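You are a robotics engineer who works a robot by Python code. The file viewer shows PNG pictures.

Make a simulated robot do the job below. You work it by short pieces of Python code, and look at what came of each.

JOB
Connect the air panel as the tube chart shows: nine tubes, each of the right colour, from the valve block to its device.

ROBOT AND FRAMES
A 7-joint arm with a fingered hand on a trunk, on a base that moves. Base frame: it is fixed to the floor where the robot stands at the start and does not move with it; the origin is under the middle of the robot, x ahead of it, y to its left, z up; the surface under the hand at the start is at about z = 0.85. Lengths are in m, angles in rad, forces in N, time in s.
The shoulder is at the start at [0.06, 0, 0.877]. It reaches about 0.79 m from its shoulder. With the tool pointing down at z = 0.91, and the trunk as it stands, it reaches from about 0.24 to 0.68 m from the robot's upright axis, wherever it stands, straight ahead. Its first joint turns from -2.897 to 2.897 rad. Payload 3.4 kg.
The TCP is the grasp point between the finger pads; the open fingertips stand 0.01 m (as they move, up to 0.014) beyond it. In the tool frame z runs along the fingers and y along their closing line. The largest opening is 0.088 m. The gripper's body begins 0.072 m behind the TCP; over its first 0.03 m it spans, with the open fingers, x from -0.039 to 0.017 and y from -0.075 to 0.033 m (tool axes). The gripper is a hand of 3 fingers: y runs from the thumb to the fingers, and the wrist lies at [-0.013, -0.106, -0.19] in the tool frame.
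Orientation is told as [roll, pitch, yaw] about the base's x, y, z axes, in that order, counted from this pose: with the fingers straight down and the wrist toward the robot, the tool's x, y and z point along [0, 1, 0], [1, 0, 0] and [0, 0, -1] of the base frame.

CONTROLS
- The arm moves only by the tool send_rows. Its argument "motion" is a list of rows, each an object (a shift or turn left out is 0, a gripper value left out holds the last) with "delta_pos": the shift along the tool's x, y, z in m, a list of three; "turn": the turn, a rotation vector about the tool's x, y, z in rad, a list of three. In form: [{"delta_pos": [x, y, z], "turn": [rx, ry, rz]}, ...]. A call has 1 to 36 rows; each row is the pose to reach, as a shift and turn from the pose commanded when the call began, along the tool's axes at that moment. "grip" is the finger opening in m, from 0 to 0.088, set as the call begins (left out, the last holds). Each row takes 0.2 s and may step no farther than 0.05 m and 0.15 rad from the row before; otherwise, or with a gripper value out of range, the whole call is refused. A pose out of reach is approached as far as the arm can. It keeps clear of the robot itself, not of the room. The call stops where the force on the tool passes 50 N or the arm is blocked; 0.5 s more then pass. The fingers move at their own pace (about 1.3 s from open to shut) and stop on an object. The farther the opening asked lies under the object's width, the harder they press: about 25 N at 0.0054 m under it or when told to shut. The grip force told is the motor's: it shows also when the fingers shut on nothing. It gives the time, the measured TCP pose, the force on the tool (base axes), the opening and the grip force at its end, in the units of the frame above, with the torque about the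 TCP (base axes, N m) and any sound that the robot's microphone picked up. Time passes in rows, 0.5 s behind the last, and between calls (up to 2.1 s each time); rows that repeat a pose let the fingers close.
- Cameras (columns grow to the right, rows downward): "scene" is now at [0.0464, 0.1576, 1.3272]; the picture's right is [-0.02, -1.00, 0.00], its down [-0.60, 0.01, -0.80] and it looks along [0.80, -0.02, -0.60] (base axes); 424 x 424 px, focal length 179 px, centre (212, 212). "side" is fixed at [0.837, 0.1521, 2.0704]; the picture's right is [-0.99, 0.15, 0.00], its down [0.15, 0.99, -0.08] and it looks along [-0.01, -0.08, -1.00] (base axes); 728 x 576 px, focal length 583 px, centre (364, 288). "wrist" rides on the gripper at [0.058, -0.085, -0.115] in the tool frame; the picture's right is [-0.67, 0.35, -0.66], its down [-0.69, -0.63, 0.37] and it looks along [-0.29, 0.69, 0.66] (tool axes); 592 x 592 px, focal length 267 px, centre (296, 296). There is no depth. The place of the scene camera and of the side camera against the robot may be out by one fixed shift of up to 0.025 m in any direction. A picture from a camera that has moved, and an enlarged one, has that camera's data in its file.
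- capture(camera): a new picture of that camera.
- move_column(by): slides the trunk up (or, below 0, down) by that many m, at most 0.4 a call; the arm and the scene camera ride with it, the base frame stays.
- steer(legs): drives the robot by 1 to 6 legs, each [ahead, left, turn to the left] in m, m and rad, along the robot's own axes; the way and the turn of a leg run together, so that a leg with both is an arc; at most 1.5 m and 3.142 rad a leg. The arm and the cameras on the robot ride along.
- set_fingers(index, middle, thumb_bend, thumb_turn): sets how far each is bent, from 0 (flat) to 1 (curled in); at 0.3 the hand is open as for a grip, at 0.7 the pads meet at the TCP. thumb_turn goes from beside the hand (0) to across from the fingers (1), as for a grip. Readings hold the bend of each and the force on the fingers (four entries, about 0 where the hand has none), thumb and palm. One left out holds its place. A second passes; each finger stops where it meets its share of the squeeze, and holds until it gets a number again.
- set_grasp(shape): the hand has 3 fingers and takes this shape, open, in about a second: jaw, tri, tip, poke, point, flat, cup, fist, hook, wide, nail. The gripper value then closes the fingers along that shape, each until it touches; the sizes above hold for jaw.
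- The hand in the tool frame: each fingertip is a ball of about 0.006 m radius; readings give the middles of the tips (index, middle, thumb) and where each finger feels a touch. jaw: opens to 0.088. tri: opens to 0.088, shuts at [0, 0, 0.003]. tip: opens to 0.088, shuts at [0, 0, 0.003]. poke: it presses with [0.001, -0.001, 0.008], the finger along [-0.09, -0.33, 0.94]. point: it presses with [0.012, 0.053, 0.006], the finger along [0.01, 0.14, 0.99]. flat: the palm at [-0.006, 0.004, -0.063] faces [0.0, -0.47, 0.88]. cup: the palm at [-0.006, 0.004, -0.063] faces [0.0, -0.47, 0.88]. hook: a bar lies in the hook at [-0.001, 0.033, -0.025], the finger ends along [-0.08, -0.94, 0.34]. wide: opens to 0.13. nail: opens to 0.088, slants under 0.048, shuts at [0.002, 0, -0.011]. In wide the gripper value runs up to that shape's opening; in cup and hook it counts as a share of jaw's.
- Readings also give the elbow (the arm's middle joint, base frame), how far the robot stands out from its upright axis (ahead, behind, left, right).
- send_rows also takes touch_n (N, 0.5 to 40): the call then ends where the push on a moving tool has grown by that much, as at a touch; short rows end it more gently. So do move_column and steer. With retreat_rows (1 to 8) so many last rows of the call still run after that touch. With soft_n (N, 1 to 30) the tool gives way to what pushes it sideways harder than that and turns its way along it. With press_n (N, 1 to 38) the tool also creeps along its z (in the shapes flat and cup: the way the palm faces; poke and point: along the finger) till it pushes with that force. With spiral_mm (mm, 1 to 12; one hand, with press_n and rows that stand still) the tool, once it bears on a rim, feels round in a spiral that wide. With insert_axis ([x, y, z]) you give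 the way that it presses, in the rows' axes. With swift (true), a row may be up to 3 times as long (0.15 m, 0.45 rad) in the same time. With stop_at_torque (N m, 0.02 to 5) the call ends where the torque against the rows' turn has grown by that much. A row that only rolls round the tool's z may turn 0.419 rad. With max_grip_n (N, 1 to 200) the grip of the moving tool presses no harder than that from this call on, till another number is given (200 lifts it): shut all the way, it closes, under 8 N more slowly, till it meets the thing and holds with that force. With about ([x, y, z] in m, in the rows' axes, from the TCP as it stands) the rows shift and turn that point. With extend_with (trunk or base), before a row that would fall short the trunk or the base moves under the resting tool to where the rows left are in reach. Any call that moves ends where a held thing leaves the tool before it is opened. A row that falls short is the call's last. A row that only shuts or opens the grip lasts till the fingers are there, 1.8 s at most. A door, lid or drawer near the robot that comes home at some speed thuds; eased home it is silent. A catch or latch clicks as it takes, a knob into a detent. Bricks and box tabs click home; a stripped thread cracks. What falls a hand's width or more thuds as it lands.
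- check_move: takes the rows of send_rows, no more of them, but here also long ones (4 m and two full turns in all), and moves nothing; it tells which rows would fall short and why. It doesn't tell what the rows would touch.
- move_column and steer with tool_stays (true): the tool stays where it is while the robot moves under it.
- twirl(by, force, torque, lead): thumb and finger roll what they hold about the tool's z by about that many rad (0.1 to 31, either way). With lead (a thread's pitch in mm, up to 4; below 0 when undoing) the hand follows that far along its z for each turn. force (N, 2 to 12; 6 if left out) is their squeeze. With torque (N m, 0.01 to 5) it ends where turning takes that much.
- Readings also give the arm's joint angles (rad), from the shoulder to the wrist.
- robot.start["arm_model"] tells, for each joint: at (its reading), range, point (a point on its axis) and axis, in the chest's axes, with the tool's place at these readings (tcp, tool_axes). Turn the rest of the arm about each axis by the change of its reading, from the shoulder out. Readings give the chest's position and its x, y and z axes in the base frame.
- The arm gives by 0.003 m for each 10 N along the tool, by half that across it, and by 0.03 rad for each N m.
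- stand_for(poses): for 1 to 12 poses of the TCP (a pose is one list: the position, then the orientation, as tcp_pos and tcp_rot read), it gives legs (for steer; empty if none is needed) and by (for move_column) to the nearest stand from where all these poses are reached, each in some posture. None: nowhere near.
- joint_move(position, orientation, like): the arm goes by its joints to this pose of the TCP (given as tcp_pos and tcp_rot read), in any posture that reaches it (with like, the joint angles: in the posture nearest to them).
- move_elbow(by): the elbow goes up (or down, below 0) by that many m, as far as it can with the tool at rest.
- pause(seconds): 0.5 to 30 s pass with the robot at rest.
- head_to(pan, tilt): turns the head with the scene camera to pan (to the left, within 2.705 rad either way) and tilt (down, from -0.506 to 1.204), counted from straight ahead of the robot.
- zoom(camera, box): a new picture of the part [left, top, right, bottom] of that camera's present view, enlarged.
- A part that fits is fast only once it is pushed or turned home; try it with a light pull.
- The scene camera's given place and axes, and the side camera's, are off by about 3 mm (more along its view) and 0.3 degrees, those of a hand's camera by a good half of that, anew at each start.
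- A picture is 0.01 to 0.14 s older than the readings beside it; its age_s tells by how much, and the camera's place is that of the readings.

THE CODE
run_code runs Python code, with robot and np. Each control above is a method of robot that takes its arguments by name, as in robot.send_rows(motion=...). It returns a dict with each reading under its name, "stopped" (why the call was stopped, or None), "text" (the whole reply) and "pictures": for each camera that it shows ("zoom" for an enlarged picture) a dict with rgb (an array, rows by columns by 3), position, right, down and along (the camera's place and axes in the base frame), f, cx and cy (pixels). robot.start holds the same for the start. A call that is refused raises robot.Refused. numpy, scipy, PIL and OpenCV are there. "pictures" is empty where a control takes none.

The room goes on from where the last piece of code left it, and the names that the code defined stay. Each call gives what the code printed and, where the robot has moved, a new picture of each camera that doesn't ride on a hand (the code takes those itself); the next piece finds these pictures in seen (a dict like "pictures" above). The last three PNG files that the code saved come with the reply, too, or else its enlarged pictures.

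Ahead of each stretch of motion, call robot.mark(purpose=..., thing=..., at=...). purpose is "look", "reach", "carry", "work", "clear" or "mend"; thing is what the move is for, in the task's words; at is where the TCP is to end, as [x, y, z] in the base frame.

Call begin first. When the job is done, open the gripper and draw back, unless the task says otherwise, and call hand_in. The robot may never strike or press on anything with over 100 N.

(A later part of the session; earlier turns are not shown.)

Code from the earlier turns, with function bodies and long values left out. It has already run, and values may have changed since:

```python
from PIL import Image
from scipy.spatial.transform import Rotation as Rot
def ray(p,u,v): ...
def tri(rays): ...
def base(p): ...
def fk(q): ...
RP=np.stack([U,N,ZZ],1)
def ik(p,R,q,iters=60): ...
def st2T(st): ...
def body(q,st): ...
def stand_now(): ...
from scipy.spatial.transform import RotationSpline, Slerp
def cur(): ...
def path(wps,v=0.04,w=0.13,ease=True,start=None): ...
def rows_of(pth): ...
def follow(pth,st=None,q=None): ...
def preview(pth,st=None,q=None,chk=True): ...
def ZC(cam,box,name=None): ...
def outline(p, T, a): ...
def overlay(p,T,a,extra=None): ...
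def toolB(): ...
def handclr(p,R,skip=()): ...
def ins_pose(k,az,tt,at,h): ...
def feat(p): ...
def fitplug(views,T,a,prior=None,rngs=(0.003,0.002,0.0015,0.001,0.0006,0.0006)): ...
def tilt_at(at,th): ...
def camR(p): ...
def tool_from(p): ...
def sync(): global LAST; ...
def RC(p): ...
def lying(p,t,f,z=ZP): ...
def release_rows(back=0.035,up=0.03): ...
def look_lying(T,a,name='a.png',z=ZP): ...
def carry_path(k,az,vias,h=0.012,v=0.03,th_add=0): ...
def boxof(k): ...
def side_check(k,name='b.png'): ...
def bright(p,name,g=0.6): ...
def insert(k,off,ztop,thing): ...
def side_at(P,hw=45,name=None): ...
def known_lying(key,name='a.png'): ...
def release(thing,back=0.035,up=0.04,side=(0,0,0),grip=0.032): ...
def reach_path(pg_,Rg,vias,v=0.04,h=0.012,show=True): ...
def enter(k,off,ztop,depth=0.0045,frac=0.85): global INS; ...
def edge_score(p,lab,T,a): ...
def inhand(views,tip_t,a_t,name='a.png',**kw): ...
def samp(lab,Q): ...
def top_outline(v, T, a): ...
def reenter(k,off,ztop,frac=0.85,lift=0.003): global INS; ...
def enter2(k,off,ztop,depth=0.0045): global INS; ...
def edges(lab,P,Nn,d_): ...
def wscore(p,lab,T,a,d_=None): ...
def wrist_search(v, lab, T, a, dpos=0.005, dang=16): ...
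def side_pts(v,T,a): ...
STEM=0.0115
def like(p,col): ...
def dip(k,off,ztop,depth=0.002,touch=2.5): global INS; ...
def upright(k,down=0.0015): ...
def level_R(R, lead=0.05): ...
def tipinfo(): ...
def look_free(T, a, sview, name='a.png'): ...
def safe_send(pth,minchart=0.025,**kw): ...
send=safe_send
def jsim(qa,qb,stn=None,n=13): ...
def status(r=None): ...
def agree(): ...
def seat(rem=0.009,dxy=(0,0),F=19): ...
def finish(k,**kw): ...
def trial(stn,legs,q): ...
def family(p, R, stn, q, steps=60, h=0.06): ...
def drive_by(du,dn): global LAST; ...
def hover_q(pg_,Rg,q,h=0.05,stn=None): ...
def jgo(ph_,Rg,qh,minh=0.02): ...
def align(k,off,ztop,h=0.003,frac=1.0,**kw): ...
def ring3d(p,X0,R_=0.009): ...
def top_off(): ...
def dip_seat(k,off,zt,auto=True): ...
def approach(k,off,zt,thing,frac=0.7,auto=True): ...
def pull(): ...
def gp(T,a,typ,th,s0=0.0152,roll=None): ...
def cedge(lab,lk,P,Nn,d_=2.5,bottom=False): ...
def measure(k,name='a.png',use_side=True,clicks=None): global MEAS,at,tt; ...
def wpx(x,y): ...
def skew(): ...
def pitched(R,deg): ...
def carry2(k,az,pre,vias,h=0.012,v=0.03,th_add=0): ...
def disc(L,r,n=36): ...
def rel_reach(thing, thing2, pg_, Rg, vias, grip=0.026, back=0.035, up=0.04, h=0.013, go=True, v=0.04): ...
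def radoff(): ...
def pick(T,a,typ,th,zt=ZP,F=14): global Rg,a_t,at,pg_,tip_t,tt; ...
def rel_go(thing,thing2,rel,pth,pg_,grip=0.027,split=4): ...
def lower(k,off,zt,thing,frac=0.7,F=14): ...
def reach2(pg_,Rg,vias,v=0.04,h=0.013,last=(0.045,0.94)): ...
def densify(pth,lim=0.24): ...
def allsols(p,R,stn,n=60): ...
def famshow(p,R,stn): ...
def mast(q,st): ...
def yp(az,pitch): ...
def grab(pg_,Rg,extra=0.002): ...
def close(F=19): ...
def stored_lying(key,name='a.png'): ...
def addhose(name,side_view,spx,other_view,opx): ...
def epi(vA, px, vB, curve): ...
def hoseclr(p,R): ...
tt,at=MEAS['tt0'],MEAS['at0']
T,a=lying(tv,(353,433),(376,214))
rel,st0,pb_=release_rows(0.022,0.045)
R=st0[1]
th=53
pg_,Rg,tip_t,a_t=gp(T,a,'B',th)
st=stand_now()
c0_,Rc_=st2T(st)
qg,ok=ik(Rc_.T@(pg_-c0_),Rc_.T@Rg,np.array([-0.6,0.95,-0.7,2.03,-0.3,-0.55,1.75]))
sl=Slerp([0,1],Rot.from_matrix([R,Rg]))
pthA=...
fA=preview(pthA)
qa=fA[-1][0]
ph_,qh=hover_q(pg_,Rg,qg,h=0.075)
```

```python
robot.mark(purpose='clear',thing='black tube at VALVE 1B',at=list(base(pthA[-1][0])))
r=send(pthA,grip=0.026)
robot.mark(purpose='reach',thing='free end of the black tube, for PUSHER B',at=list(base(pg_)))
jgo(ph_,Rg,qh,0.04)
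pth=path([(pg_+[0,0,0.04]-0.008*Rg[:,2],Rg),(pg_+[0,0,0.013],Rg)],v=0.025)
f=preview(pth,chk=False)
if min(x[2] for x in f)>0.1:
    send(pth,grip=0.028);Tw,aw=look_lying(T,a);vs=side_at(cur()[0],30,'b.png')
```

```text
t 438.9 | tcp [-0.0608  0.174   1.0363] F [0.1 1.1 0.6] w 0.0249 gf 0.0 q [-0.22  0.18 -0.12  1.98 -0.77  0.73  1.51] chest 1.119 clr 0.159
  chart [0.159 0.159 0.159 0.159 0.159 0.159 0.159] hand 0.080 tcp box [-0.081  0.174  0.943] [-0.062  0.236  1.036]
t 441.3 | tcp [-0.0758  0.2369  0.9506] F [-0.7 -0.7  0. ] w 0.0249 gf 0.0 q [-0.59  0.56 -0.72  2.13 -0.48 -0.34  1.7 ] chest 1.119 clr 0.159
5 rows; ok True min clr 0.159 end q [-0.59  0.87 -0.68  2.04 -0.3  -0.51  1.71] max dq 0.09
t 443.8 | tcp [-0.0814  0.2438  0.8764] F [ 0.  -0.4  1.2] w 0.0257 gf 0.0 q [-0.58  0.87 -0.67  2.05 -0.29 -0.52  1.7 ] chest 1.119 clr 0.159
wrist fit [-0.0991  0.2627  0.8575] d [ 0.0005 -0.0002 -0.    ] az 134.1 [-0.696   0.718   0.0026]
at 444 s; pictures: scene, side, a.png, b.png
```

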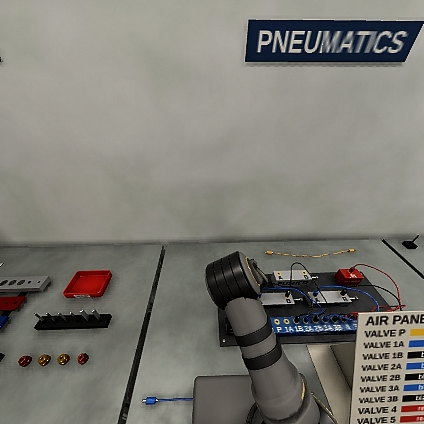

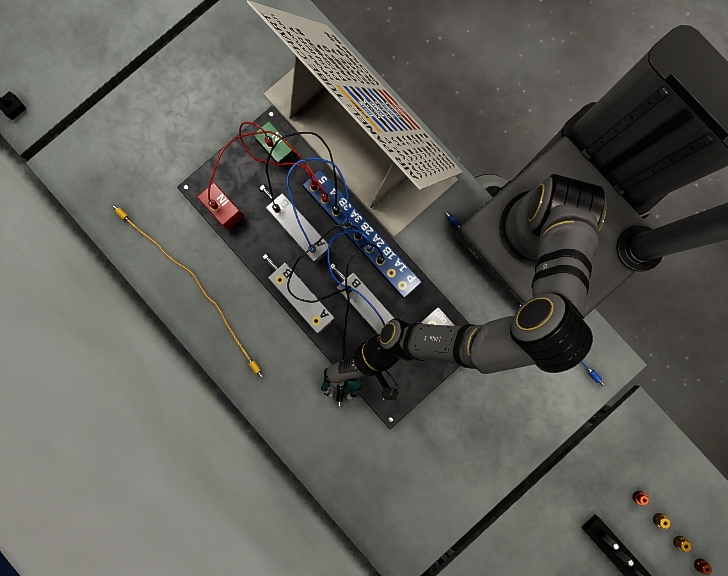

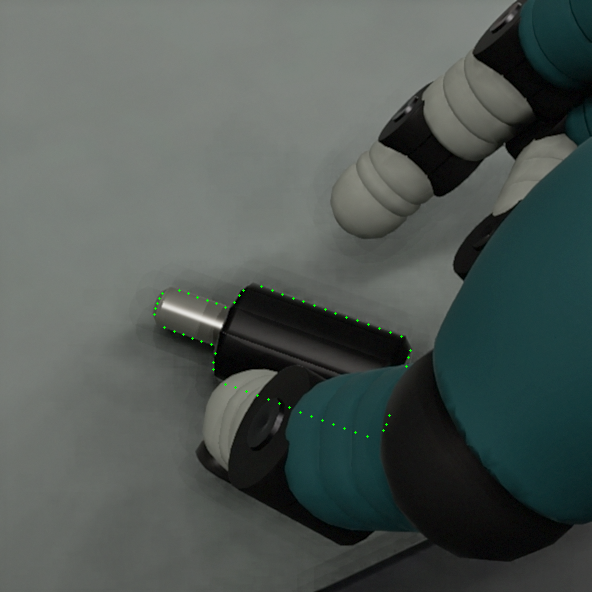

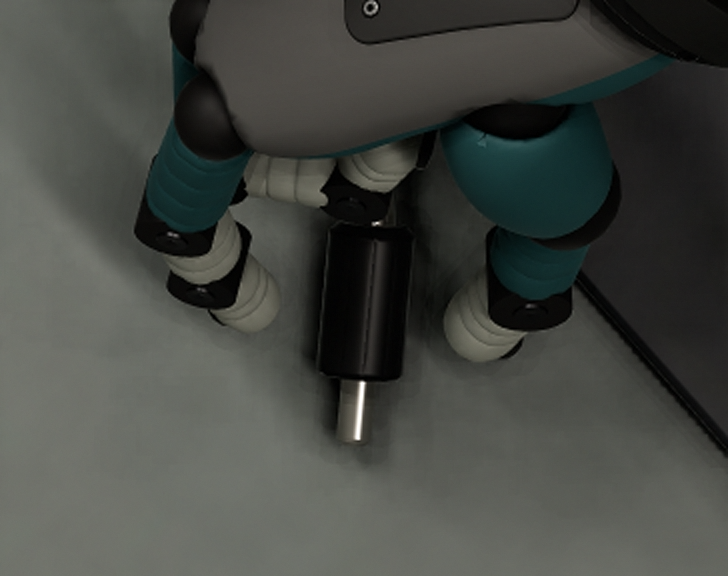

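```python
grab.__defaults__=(0.0012,)
ok=pick((T+Tw)/2,a,'B',th,F=16);print(ok)
pth=densify(carry_path('PB',-60,[(-0.08,0.244,0.90,0.03),(-0.035,0.235,1.04,0.28),(0.08,0.215,1.10,0.62),(0.16,0.195,1.03,0.93)],th_add=2,v=0.032),0.26)
f=follow(pth)
for (P,Q),x in list(zip(pth,f))[::2]+[(pth[-1],f[-1])]: print(P.round(3),x[0].round(2),'%.3f'%x[2],handclr(P,Q),hoseclr(P,Q),body(x[0],stand_now())[2][3].round(2))
print(robot.check_move(motion=rows_of(pth))['text'])
```

```text
t 445.5 | tcp [-0.0818  0.2441  0.8599] F [ 0.4 -0.4  0.9] w 0.0286 gf 0.1 q [-0.58  0.93 -0.67  2.02 -0.3  -0.55  1.73] chest 1.119 clr 0.159
tips z [np.float64(0.8568), np.float64(0.8572)]
t 447.2 | tcp [-0.082   0.2441  0.8601] F [-0.4  0.1  1.6] w 0.0095 gf 7.2 q [-0.58  0.93 -0.67  2.02 -0.3  -0.55  1.73] chest 1.119 clr 0.160
   > mean force: [0.28, -0.13, 1.81]
[[-0.0004, 0.0096, 0.0031], [-0.0066, -0.0029, -0.0453], [-0.0003, -0.012, 0.0027]]
score 11.8 tip_t [ 0.0206 -0.001   0.0176] a_t [ 0.757  -0.0203  0.653 ] theta 49.2 tip(panel) [-0.1012  0.262   0.8581] axis [-0.6926  0.7185 -0.0636]
tip distance 0.0216 radial skew 0.0004 axial -0.0002 gf 7.2 touch [[0.0, 0.0075, 0.0042], None, [0.0003, -0.0084, 0.0025]]
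radial offset -0.0025 tips z [0.8568 0.8576]
True
PB -60 18 rows ok True chart 0.112 hand (0.0378, 'pusher', 3) seat (0.0336, 'rodP', 3) q [ 0.02  1.12 -0.3   1.11 -0.85  1.23  0.99] maxdq 0.22
[-0.082  0.243  0.876] [-0.59  0.86 -0.69  2.04 -0.34 -0.49  1.73] 0.160 (0.0216, 'plate', 0) (0.028, 135, 0) [-0.19 -0.07  1.27]
[-0.074  0.243  0.939] [-0.55  0.58 -0.64  2.03 -0.59 -0.14  1.75] 0.160 (0.0845, 'plate', 0) (0.076, 379, 0) [-0.16 -0.11  1.32]
[-0.056  0.239  0.999] [-0.19  0.35 -0.23  1.93 -0.66  0.29  1.55] 0.160 (0.1288, 'pusher', 3) (0.126, 379, 1) [-0.11 -0.14  1.35]
[-0.024  0.233  1.051] [-0.07  0.32 -0.12  1.73 -0.54  0.66  1.27] 0.160 (0.1545, 'pusher', 3) (0.138, 6, 7) [-0.1  -0.15  1.36]
[0.028 0.224 1.085] [-0.02  0.39 -0.13  1.51 -0.55  0.95  1.06] 0.159 (0.1771, 'pusher', 3) (0.13, 0, 7) [-0.09 -0.13  1.35]
[0.085 0.214 1.1  ] [ 0.02  0.52 -0.17  1.3  -0.62  1.16  0.9 ] 0.147 (0.1763, 'wall', 14) (0.122, 0, 7) [-0.08 -0.1   1.33]
[0.134 0.205 1.069] [ 0.03  0.71 -0.23  1.17 -0.72  1.24  0.83] 0.129 (0.1566, 'pusher', 3) (0.092, 0, 9) [-0.08 -0.07  1.29]
[0.164 0.19  1.018] [ 0.02  0.91 -0.28  1.12 -0.82  1.28  0.85] 0.118 (0.1029, 'pusher', 3) (0.043, 0, 9) [-0.08 -0.04  1.25]
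[0.17  0.179 0.965] [ 0.01  1.03 -0.3   1.14 -0.85  1.26  0.93] 0.115 (0.0488, 'pusher', 3) (0.003, 0, 10) [-0.08 -0.02  1.23]
[0.17  0.179 0.953] [ 0.01  1.05 -0.3   1.13 -0.85  1.25  0.95] 0.114 (0.0378, 'pusher', 3) (0.001, 0, 10) [-0.08 -0.02  1.22]
every row is in reach
fingertips at the last pose, as now bent (base frame): [[1.007, 0.009, 0.953], [1.009, 0.044, 0.988], [0.987, 0.019, 0.953]]
at 447 s; pictures: scene, side, a.png
```

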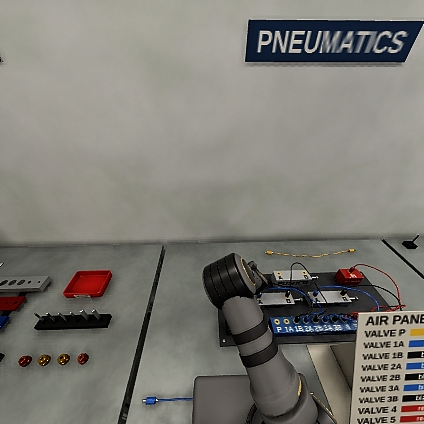

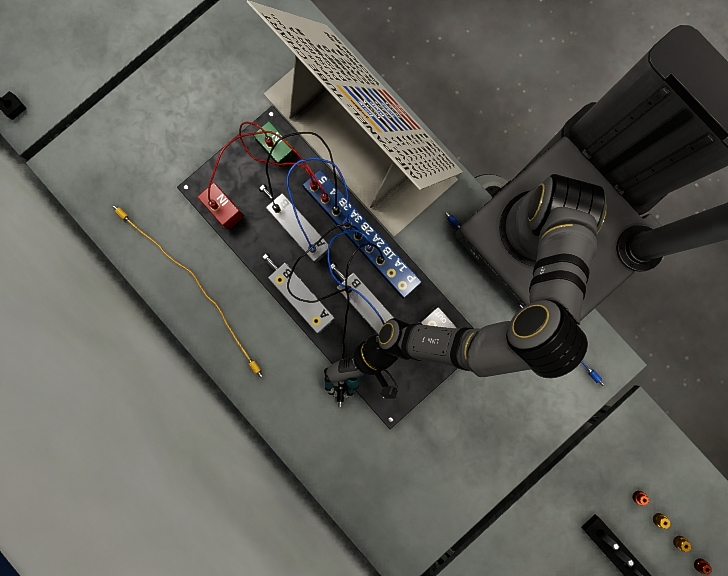

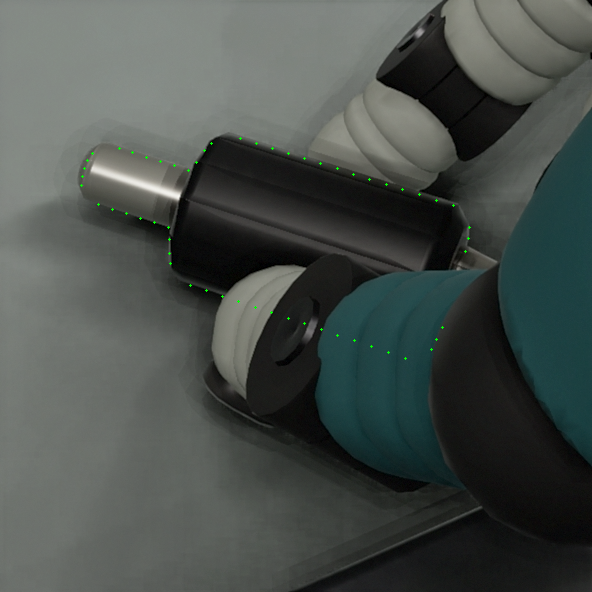

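```python
def carry3(k,az,vias,off,h=0.012,v=0.03,th_add=0):
    au=tilt_at(at,np.degrees(np.arctan2(abs(at[0]),at[2]))+th_add)
    p2,R2=ins_pose(k,az,tt,au,h);p,R=cur();sl=Slerp([0,1],Rot.from_matrix([R,R2]))
    wps=[(np.array(x[:3]),sl(x[3]).as_matrix()) for x in vias]+[(p2+off,R2),(p2,R2)]
    pth=path(wps,v=v);p1,R1=ins_pose(k,az,tt,au,-0.016);f=follow(pth+[(p1,R1)])
    print(k,az,len(pth),'rows ok',all(x[1] for x in f),'chart %.3f'%min(x[2] for x in f),'hand',min(handclr(*x) for x in pth[1:]),'hose',min(hoseclr(*x) for x in pth),'seat',handclr(p1,R1),'q',f[-1][0].round(2),'min q4 %.2f'%min(x[0][3] for x in f),'maxdq %.2f'%np.abs(np.diff([x[0] for x in f],axis=0)).max())
    return pth
pth=densify(carry3('PB',-60,[(-0.08,0.244,0.90,0.03),(-0.035,0.235,1.04,0.28),(0.08,0.215,1.10,0.62),(0.165,0.205,1.03,0.9)],np.array([0.008,0.022,0.018]),th_add=3,v=0.03),0.26)
c=robot.check_move(motion=rows_of(pth))['text'];print(c)
if 'every row' in c:
    robot.mark(purpose='carry',thing='black tube to PUSHER B',at=list(base(pth[-1][0])))
    r=send(pth,grip=0.0,max_grip_n=16);skew()
    if not r['stopped']: off,zt=measure('PB')
    vz=ZC('side',[235,205,415,365],'b.png')
```

```text
PB -60 20 rows ok True chart 0.107 hand (0.0377, 'pusher', 3) hose (0.001, 0, 10) seat (0.0098, 'pusher', 0) q [ 0.01  1.13 -0.31  1.09 -0.84  1.24  0.97] min q4 0.92 maxdq 0.21
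every row is in reach
fingertips at the last pose, as now bent (base frame): [[1.007, 0.009, 0.953], [1.01, 0.045, 0.987], [0.988, 0.02, 0.953]]
t 451.7 | tcp [0.1713 0.1803 0.9529] F [-0.2  0.4  0.9] w 0.0113 gf 7.0 q [-0.02  1.08 -0.36  1.11 -0.81  1.25  0.92] chest 1.118 clr 0.116
tip distance 0.0214 radial skew 0.0014 axial 0.0010 gf 7.0 touch [[-0.0001, 0.0084, 0.0037], None, [0.0017, -0.0067, 0.0017]]
wrist only: score 9.1 ring-tip [-0.0024 -0.0012 -0.0134] axis [ 0.0826 -0.002  -0.9966]
side: top score 1.00 depth 0.0023 lateral 0.0004; bottom score 0.48 dd -0.0028
joint: ring-tip [-0.0009 -0.002  -0.0133] axis [-0.0134  0.0459 -0.9989] theta 54.7 ring [0.1707 0.1774 0.9125] ft [[0.0001, 0.0107, 0.0028], [0.0018, -0.0106, 0.0024]]
at 452 s; pictures: scene, side, a.png, b.png
```

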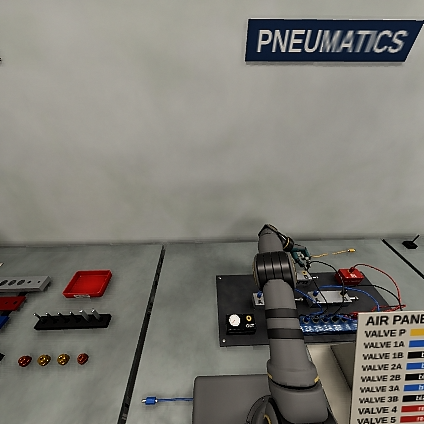

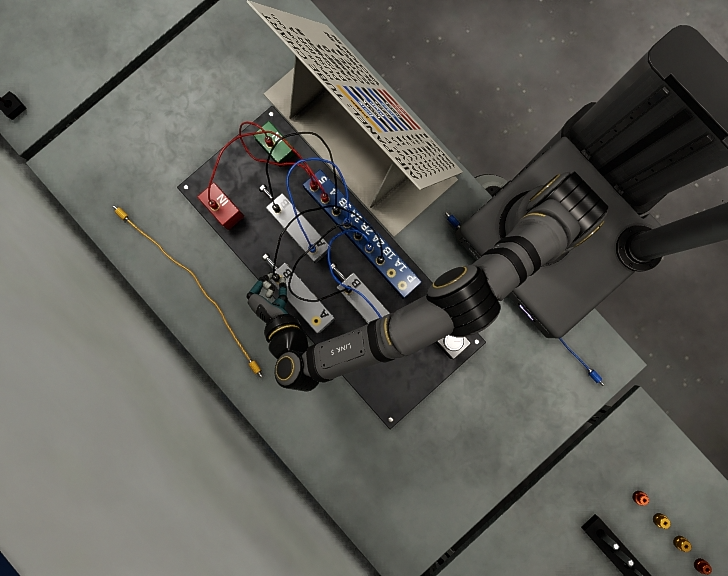

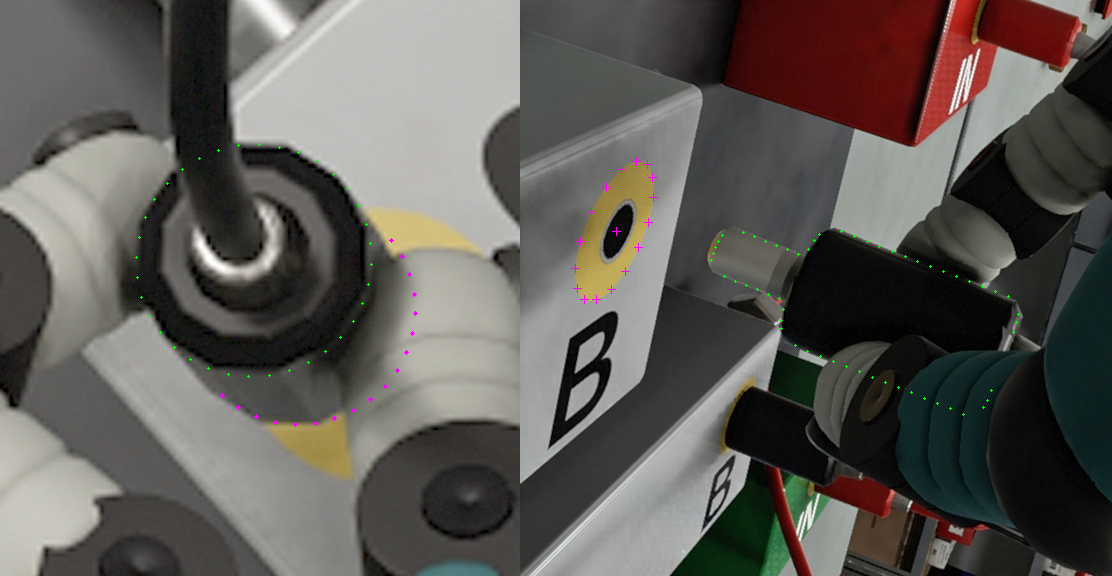

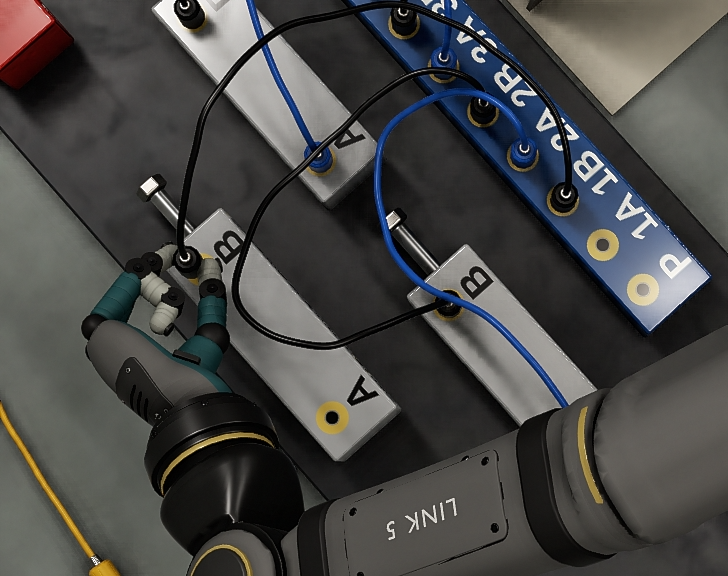

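```python
off,zt=lower('PB',off,zt,'black tube into PUSHER B',frac=0.6,F=15)
```

```text
seat clearance (0.0328, 'rodP', 3)
t 453.0 | tcp [0.1683 0.179  0.9446] F [ 0.5  0.  -0.4] w 0.0113 gf 6.6 q [-0.02  1.12 -0.36  1.08 -0.81  1.27  0.92] chest 1.118 clr 0.116
wrist only: score 9.4 ring-tip [-0.0017  0.001  -0.0051] axis [ 0.0929 -0.031  -0.9952]
side: top score 0.98 depth 0.0019 lateral 0.0006; bottom score 0.33 dd -0.0002
joint: ring-tip [-0.003   0.0016 -0.0049] axis [ 0.084  -0.0266 -0.9961] theta 50.1 ring [0.1717 0.1803 0.9134] ft [[0.0001, 0.0107, 0.0028], [0.0018, -0.0106, 0.0024]]
agree 0.0015
tip distance 0.0214 radial skew 0.0014 axial 0.0010 gf 6.6 touch [[0.0005, 0.0081, 0.0029], None, [0.0015, -0.0069, 0.0026]]
at 453 s; pictures: scene, side, b.png
```

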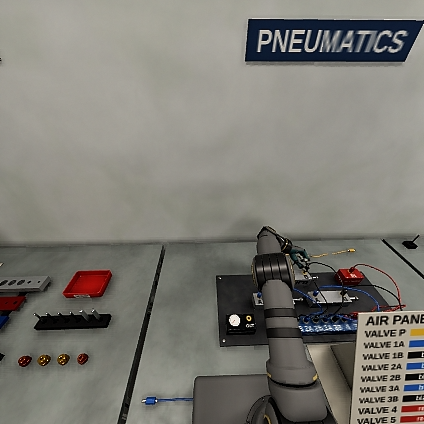

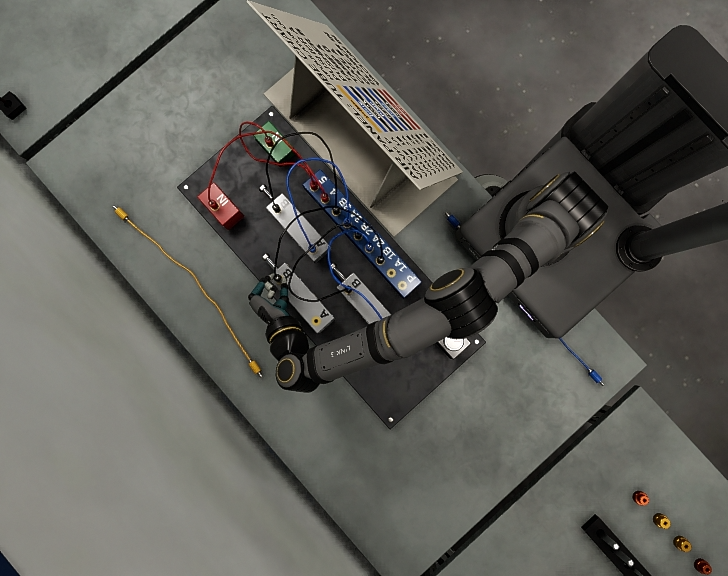

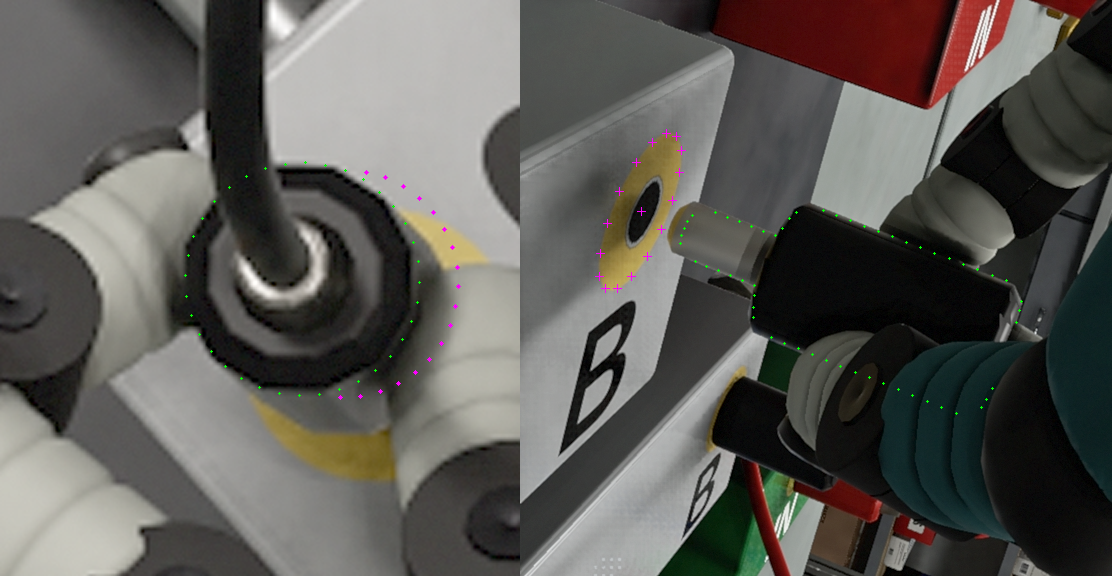

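```python
tt,at=MEAS['tt0'],MEAS['at0']
off,zt=measure('PB','b.png',clicks=((302,276),(352,320)))
```

```text
wrist only: score 9.3 ring-tip [-0.003   0.0039 -0.0055] axis [ 0.1597 -0.17   -0.9724]
side: top score 0.44 depth 0.0041 lateral 0.0020; bottom score -17.82 dd -0.0060
joint: ring-tip [ 0.0011  0.002  -0.005 ] axis [-0.0482 -0.0733 -0.9961] theta 51.5 ring [0.1718 0.1802 0.9134] ft [[0.0001, 0.0107, 0.0028], [0.0018, -0.0106, 0.0024]]
at 453 s; pictures: b.png
```

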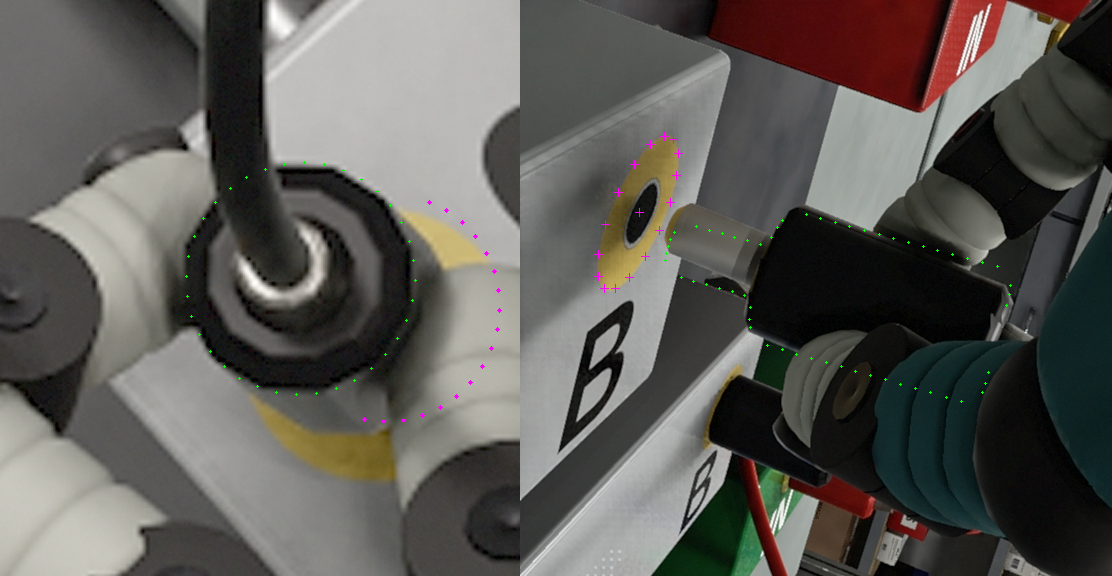

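```python
def manual(k,w_front,w_rear,s_front,s_rear,name='b.png'):
    global tt,at
    v,vs=MEAS['v'],MEAS['vs'];cv_=lambda x:np.array(x)/2+[234,144];p,R=toolB()
    B_,eb=tri([ray(v,w_front[0]-520,w_front[1]),ray(vs,*cv_(s_front))]);U_,eu=tri([ray(v,w_rear[0]-520,w_rear[1]),ray(vs,*cv_(s_rear))])
    a=(B_-U_)/np.linalg.norm(B_-U_);T=B_+a*STEM;X=(p+R@tt)+RP@MEAS['off']
    print('len %.4f miss'%np.linalg.norm(B_-U_),2*eb[0],2*eu[0],'ring-tip',RP.T@(X-T),'axis',RP.T@a)
    T2,a2=fitplug([v],T,a,lambda Tn,an:list((Tn-T)/0.0015)*4+list((an-a)/0.04)*4,rngs=(0.0008,0.0005))
    print('refined ring-tip',RP.T@(X-T2),'axis',RP.T@a2)
    Image.fromarray(np.hstack([overlay(v,T,a),overlay(v,T2,a2)])).save(name);return T2,a2,X
T2,a2,X=manual('PB',(778,267),(985,340),(352,320),(302,276))
```

```text
len 0.0241 miss 0.0005805600778052253 0.0015947624030685395 ring-tip [ 0.0005  0.0003 -0.0055] axis [-0.0205  0.0069 -0.9998]
refined ring-tip [ 0.001  -0.0002 -0.005 ] axis [-0.0054  0.0144 -0.9999]
at 453 s; pictures: b.png
```

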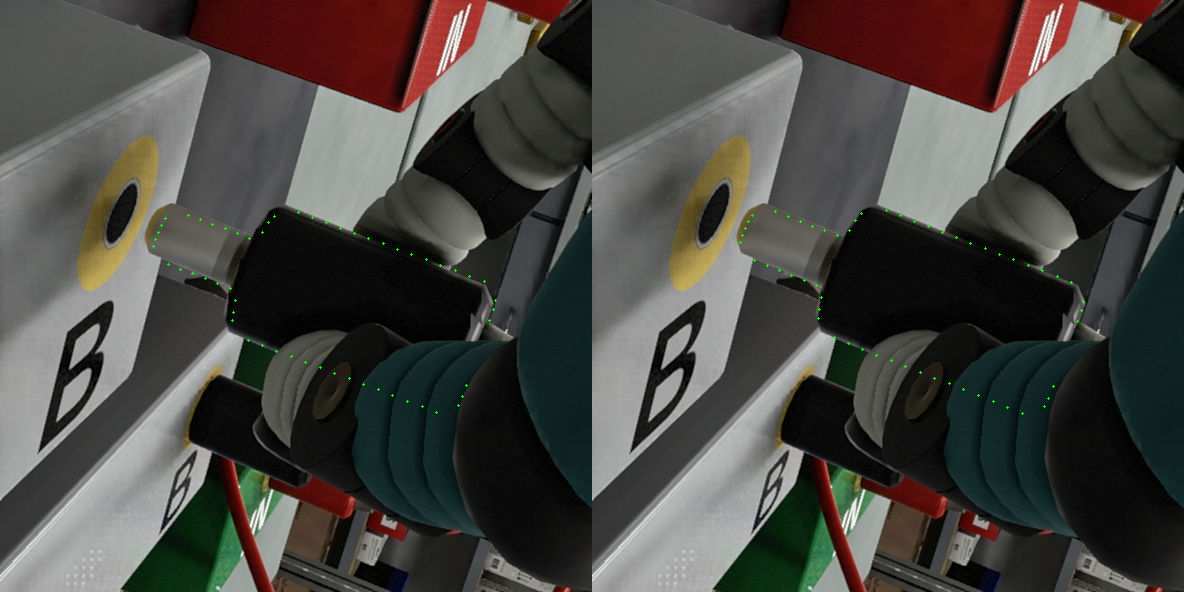

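```python
p,R=toolB();tt,at=R.T@(T2-p),R.T@a2
dip_seat('PB',np.array([0.0008,0.0001,0]),X[2]);skew()
```

```text
t 455.7 | tcp [0.1697 0.1794 0.9372] F [1.9 1.  2.4] w 0.0105 gf 15.0 q [-0.02  1.13 -0.36  1.07 -0.81  1.26  0.92] chest 1.119 clr 0.115
depth 0.0037 [[0.0004, 0.0112, 0.0031], [-0.0072, -0.0028, -0.0496], [-0.0002, -0.0101, 0.0011]]
   thumb-index dz 0.0013 mid y 0.0006 mid [0.1716 0.1764 0.936 ]
wrist only: score 10.3 ring-tip [ 0.0037 -0.0017  0.0017] axis [-0.0827  0.029  -0.9962]
side: top score 1.04 depth 0.0022 lateral 0.0004; bottom score 0.30 dd -0.0014
joint: ring-tip [ 0.0036 -0.0017  0.0016] axis [-0.1306  0.0524 -0.99  ] theta 60.2 ring [0.1736 0.1771 0.912 ] ft [[0.0004, 0.0112, 0.0031], [-0.0002, -0.0101, 0.0011]]
lateral 0.0001 depth 0.0017 top [-0.0012  0.0003]
t 458.4 | tcp [0.1687 0.179  0.9258] F [ 1.5  1.6 15.9] w 0.0094 gf 19.0 q [-0.02  1.17 -0.36  1.05 -0.81  1.26  0.94] chest 1.118 clr 0.115
   > heard: snap
   thumb-index dz 0.0009 mid y 0.0007 mid [0.1696 0.1775 0.9252]
sank 0.0112
t 459.5 | tcp [0.168  0.1785 0.9289] F [ 0.9 -0.7 -2. ] w 0.0098 gf 18.8 q [-0.02  1.15 -0.36  1.07 -0.8   1.25  0.93] chest 1.118 clr 0.116
   > mean force: [1.58, -1.27, -1.13]
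SEATED PB pull -2.0
tip distance 0.0211 radial skew 0.0018 axial 0.0005 gf 18.8 touch [[0.0017, 0.0077, 0.0028], None, [0.0024, -0.0057, 0.0022]]
at 460 s; pictures: scene, side, c.png, a.png
```

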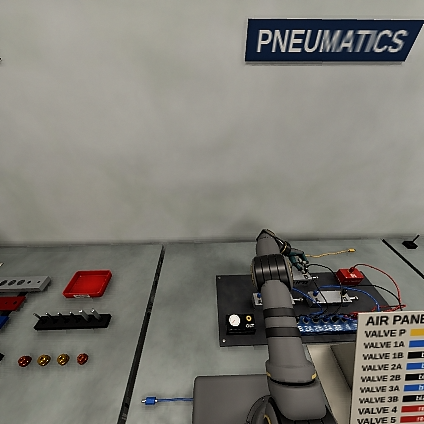

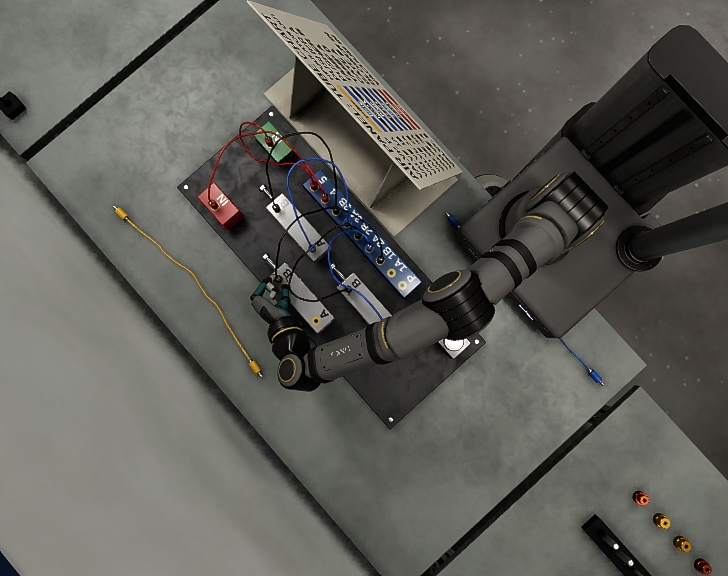

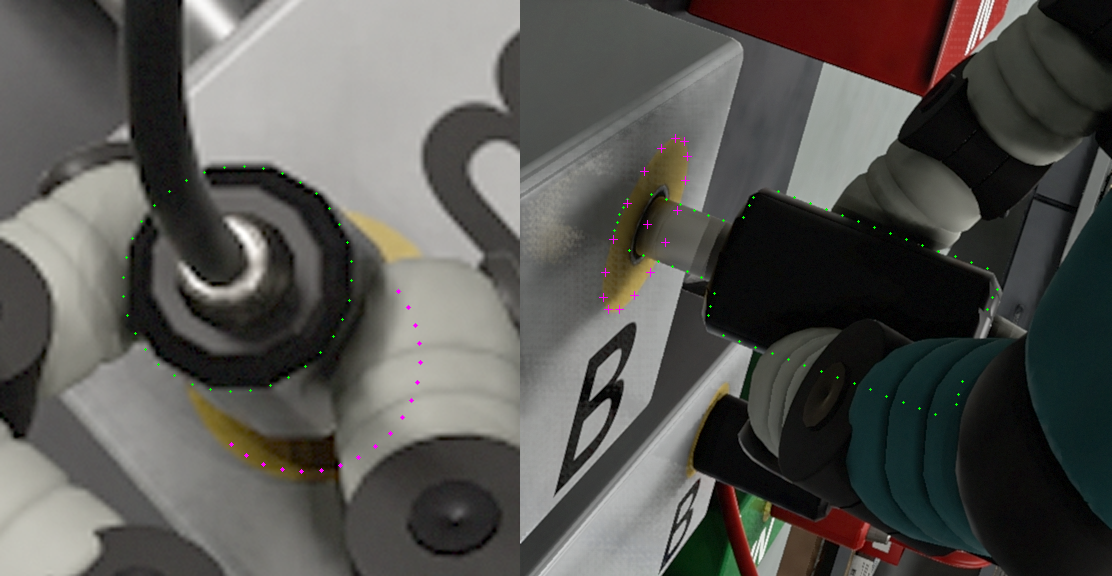

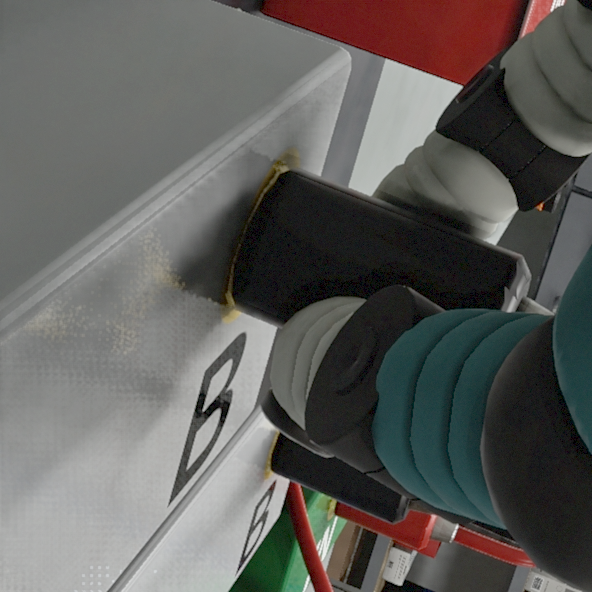

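```python
p,R=cur();r=send([(p+[0,0,h],R) for h in (0.0012,0.0024,0.0024,0.0024)]);bright(ZC('wrist',[215,295,315,395]),'b.png',0.5)
COL='blue';th=42;ROLL=-1.0;st=stand_now()
T,a=known_lying('bB_L','a.png')
pg_,Rg,tip_t,a_t=gp(T,a,'B',th);print(pg_,handclr(pg_,Rg))
rel,st0,pb_=release_rows(0.03,0.04);R=st0[1];sl=Slerp([0,1],Rot.from_matrix([R,Rg]))
pth=rel+path([(pb_,R),(np.array([0.09,0.225,1.045]),sl(0.08).as_matrix()),(np.array([-0.05,0.2,1.06]),sl(0.24).as_matrix()),(np.array([-0.16,0.15,1.04]),sl(0.36).as_matrix())],v=0.04,start=st0)
f=preview(pth);print(min(handclr(*x) for x in pth[5:]),min(hoseclr(*x) for x in pth))
for stB in ((-0.18,-0.60),(-0.2,-0.58),(-0.24,-0.58)):
    stB=(*stB,st[2],st[3])
    P1,R1=pth[-1];P1=P1+[stB[0]-st[0],stB[1]-st[1],0];sl2=Slerp([0,1],Rot.from_matrix([R1,Rg]))
    p2_=path([((P1+pg_)/2+[0,0,0.04],sl2(0.6).as_matrix()),(pg_+[0,0,0.045]-0.015*Rg[:,2],Rg),(pg_+[0,0,0.013],Rg),(pg_,Rg)],start=(P1,R1),v=0.02,w=0.06)
    f2=follow(p2_,stB,f[-1][0]);qs=np.array([x[0] for x in f2])
    print(stB[:2],all(x[1] for x in f2),qs[-1].round(2),'max q4 %.2f'%qs[:,3].max(),'min |J6| %.2f'%np.abs(qs[:,5]).min(),'maxdq %.2f'%np.abs(np.diff(qs,axis=0)).max(),'chart %.3f'%min(x[2] for x in f2),body(qs[-1],stB)[2][3].round(2))
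```

```text
t 460.4 | tcp [0.1696 0.1781 0.9297] F [-0.5 -0.8 -7.7] w 0.0097 gf 18.1 q [-0.02  1.14 -0.36  1.08 -0.8   1.25  0.93] chest 1.118 clr 0.116
   > mean force: [-0.78, -0.46, -6.44]
clicks [-0.4311 -0.1745  0.8575] len 0.0441 az 178.8 | fit [-0.4308 -0.1746  0.8575] az -179.7
[-0.4041 -0.1744  0.8602] (0.0271, 'table', 3)
16 rows; ok True min clr 0.116 end q [-0.41  0.37 -0.06  1.65 -0.53  1.18  1.12] max dq 0.12
every row is in reach
fingertips at the last pose, as now bent (base frame): [[0.802, 0.275, 1.033], [0.803, 0.284, 1.087], [0.783, 0.279, 1.038]]
(0.0718, 'plugPB', 3) (0.009, 0, 10)
(-0.18, -0.6) True [ 0.87  1.41  1.02  2.27  0.02 -0.53 -0.41] max q4 2.39 min |J6| 0.02 maxdq 0.42 chart 0.166 [ 0.   -0.35  1.14]
(-0.2, -0.58) True [ 0.09  0.77  0.29  2.36  2.57  0.85 -2.23] max q4 2.48 min |J6| 0.14 maxdq 0.67 chart 0.295 [-0.19 -0.32  1.28]
(-0.24, -0.58) True [ 0.13  0.74  0.18  2.38  2.4   0.89 -2.14] max q4 2.50 min |J6| 0.20 maxdq 0.47 chart 0.296 [-0.22 -0.32  1.29]
at 460 s; pictures: scene, side, b.png, a.png
```

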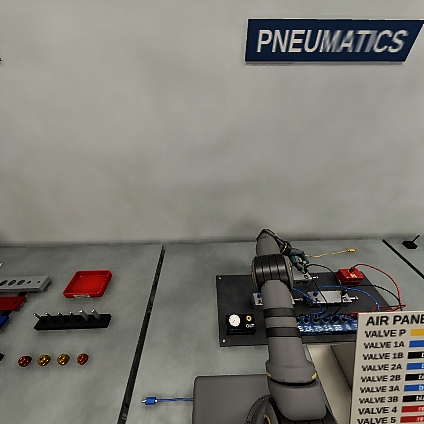

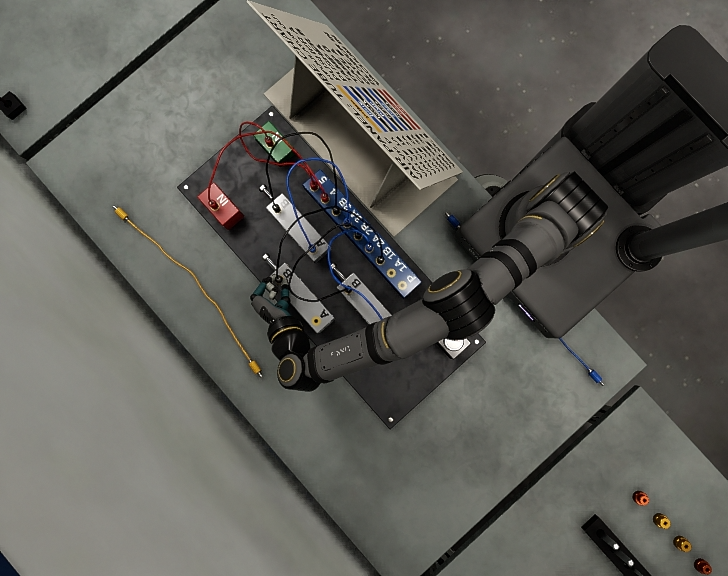

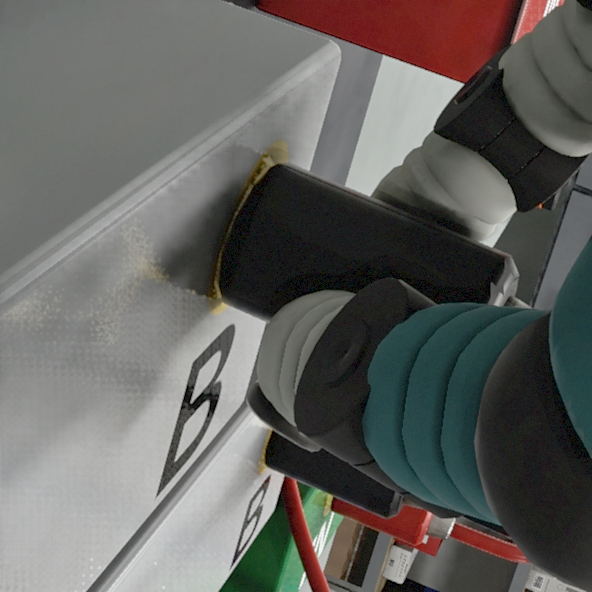

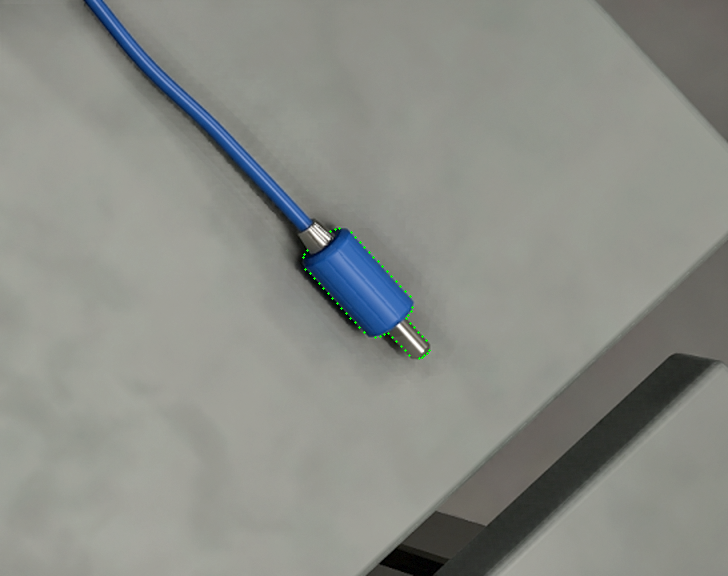

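```python
pthA=rel+path([(pb_,R),(np.array([0.115,0.225,1.05]),sl(0.06).as_matrix())],v=0.033,start=st0)
fA=follow(pthA);qa=fA[-1][0];print(qa.round(2))
P1=np.array([-0.16,0.15,1.05]);R1=sl(0.36).as_matrix();c0_,Rc_=st2T(st)
qh,ok=ik(Rc_.T@(P1-c0_),Rc_.T@R1,np.array([-1.15,0.9,-1.3,1.6,0.55,0.9,0.2]));print(qh.round(2),ok)
jsim(qa,qh)
for s in np.linspace(0,1,7):
    tq,Rq,_,_=fk(qa+(qh-qa)*s);P=Rc_@tq+c0_;print('   ',P.round(3),handclr(P,Rc_@Rq),hoseclr(P,Rc_@Rq))
for stB in ((-0.18,-0.60),(-0.2,-0.59)):
    stB=(*stB,st[2],st[3])
    P2=P1+[stB[0]-st[0],stB[1]-st[1],0];sl2=Slerp([0,1],Rot.from_matrix([R1,Rg]))
    p2_=path([((P2+pg_)/2+[0,0,0.04],sl2(0.6).as_matrix()),(pg_+[0,0,0.045]-0.015*Rg[:,2],Rg),(pg_+[0,0,0.013],Rg),(pg_,Rg)],start=(P2,R1))
    f2=follow(p2_,stB,qh);qs=np.array([x[0] for x in f2])
    print(stB[:2],all(x[1] for x in f2),qs[-1].round(2),'max q4 %.2f'%qs[:,3].max(),'min |J6| %.2f'%np.abs(qs[:,5]).min(),'maxdq %.2f'%np.abs(np.diff(qs,axis=0)).max(),'chart %.3f'%min(x[2] for x in f2),body(qs[-1],stB)[2][3].round(2))
```

```text
[-0.04  1.02 -0.3   0.8  -0.73  1.48  0.67]
[-1.31  0.91 -1.45  1.63  0.46  1.19  0.43] True
  chart [0.122 0.149 0.159 0.159 0.159 0.159 0.159] hand 0.107 tcp box [-0.16   0.15   1.017] [0.115 0.225 1.05 ]
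    [0.115 0.225 1.05 ] (0.1127, 'wall', 13) (0.084, 0, 9)
    [0.055 0.22  1.03 ] (0.1202, 'pusher', 3) (0.085, 3, 9)
    [0.005 0.207 1.019] (0.1072, 'pusher', 3) (0.099, 3, 7)
    [-0.04   0.191  1.017] (0.1182, 'pusher', 3) (0.112, 0, 0)
    [-0.08   0.176  1.022] (0.1259, 'plugTA', 0) (0.121, 0, 0)
    [-0.12   0.162  1.033] (0.1365, 'plugTA', 3) (0.135, 3, 0)
    [-0.16  0.15  1.05] (0.161, 'plugTA', 3) (0.162, 3, 0)
(-0.18, -0.6) True [-0.9   0.89 -0.56  2.27  2.63  1.1  -1.57] max q4 2.39 min |J6| 0.32 maxdq 0.64 chart 0.298 [-0.34 -0.39  1.26]
(-0.2, -0.59) True [-0.87  0.88 -0.58  2.33  2.6   1.16 -1.6 ] max q4 2.44 min |J6| 0.31 maxdq 0.65 chart 0.298 [-0.35 -0.37  1.26]
at 460 s; pictures: none, as the robot has not moved
```

```python
robot.mark(purpose='clear',thing='black tube at PUSHER B',at=list(base(pthA[-1][0])))
send(pthA,grip=0.028)
robot.mark(purpose='reach',thing='blue tube for VALVE 1A',at=list(base(pg_)))
jgo(P1,R1,qh,0.05)
st=stand_now();drive_by(-0.18-st[0],-0.60-st[1])
p,R=cur()
pth=densify(reach2(pg_,Rg,[(*((p+pg_)/2+[-0.01,0.01,0.04]),0.55)],last=(0.045,0.95)),0.28)
f=follow(pth);print(len(pth),[round(float(x[0][5]),2) for x in f]);c=robot.check_move(motion=rows_of(pth+[(pg_-[0,0,0.003],Rg)]))['text'];print(c)
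if 'every row' in c and f[-1][0][5]>0.5:
    send(pth,grip=0.028);Tw,aw=look_lying(T,a)
```

```text
t 462.7 | tcp [0.1141 0.2253 1.0504] F [-0.1  0.4  0.8] w 0.03 gf 0.0 q [-0.05  1.03 -0.31  0.8  -0.72  1.48  0.67] chest 1.118 clr 0.123
  chart [0.123 0.15  0.159 0.159 0.159 0.159 0.159] hand 0.108 tcp box [-0.16   0.15   1.018] [0.113 0.226 1.05 ]
t 465.9 | tcp [-0.1596  0.1485  1.0555] F [-0.3 -0.1 -0.5] w 0.03 gf 0.1 q [-1.3   0.86 -1.41  1.63  0.4   1.17  0.47] chest 1.119 clr 0.159
t 468.2 | tcp [-0.2445 -0.1298  1.0553] F [ 0.7  1.  -0.3] w 0.03 gf 0.0 q [-1.3   0.86 -1.41  1.63  0.4   1.18  0.47] chest 1.118 clr 0.315
stand [-0.181 -0.602 -0.007  0.242]
12 rows ok True chart 0.299 hand (0.0401, 'table', 3) at grasp (0.0271, 'table', 3) q [-0.83  0.86 -0.5   2.27  2.62  1.08 -1.62] maxdq 0.77 min|J6| 0.29 elbow [-0.33 -0.38  1.27]
18 [1.13, 1.02, 0.9, 0.76, 0.6, 0.44, 0.36, 0.29, 0.27, 0.27, 0.29, 0.33, 0.45, 0.58, 0.73, 0.87, 1.02, 1.08]
every row is in reach
fingertips at the last pose, as now bent (base frame): [[0.405, 0.316, 0.854], [0.407, 0.272, 0.878], [0.372, 0.293, 0.856]]
t 473.0 | tcp [-0.4046 -0.1722  0.8711] F [ 0.3 -0.1  0.1] w 0.03 gf 0.0 q [-0.87  0.83 -0.55  2.28  2.6   1.07 -1.58] chest 1.118 clr 0.301
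wrist fit [-0.429  -0.1725  0.8575] d [0.0018 0.002  0.    ] az -180.0 [-1.     -0.0005 -0.0015]
at 473 s; pictures: scene, side, a.png
```

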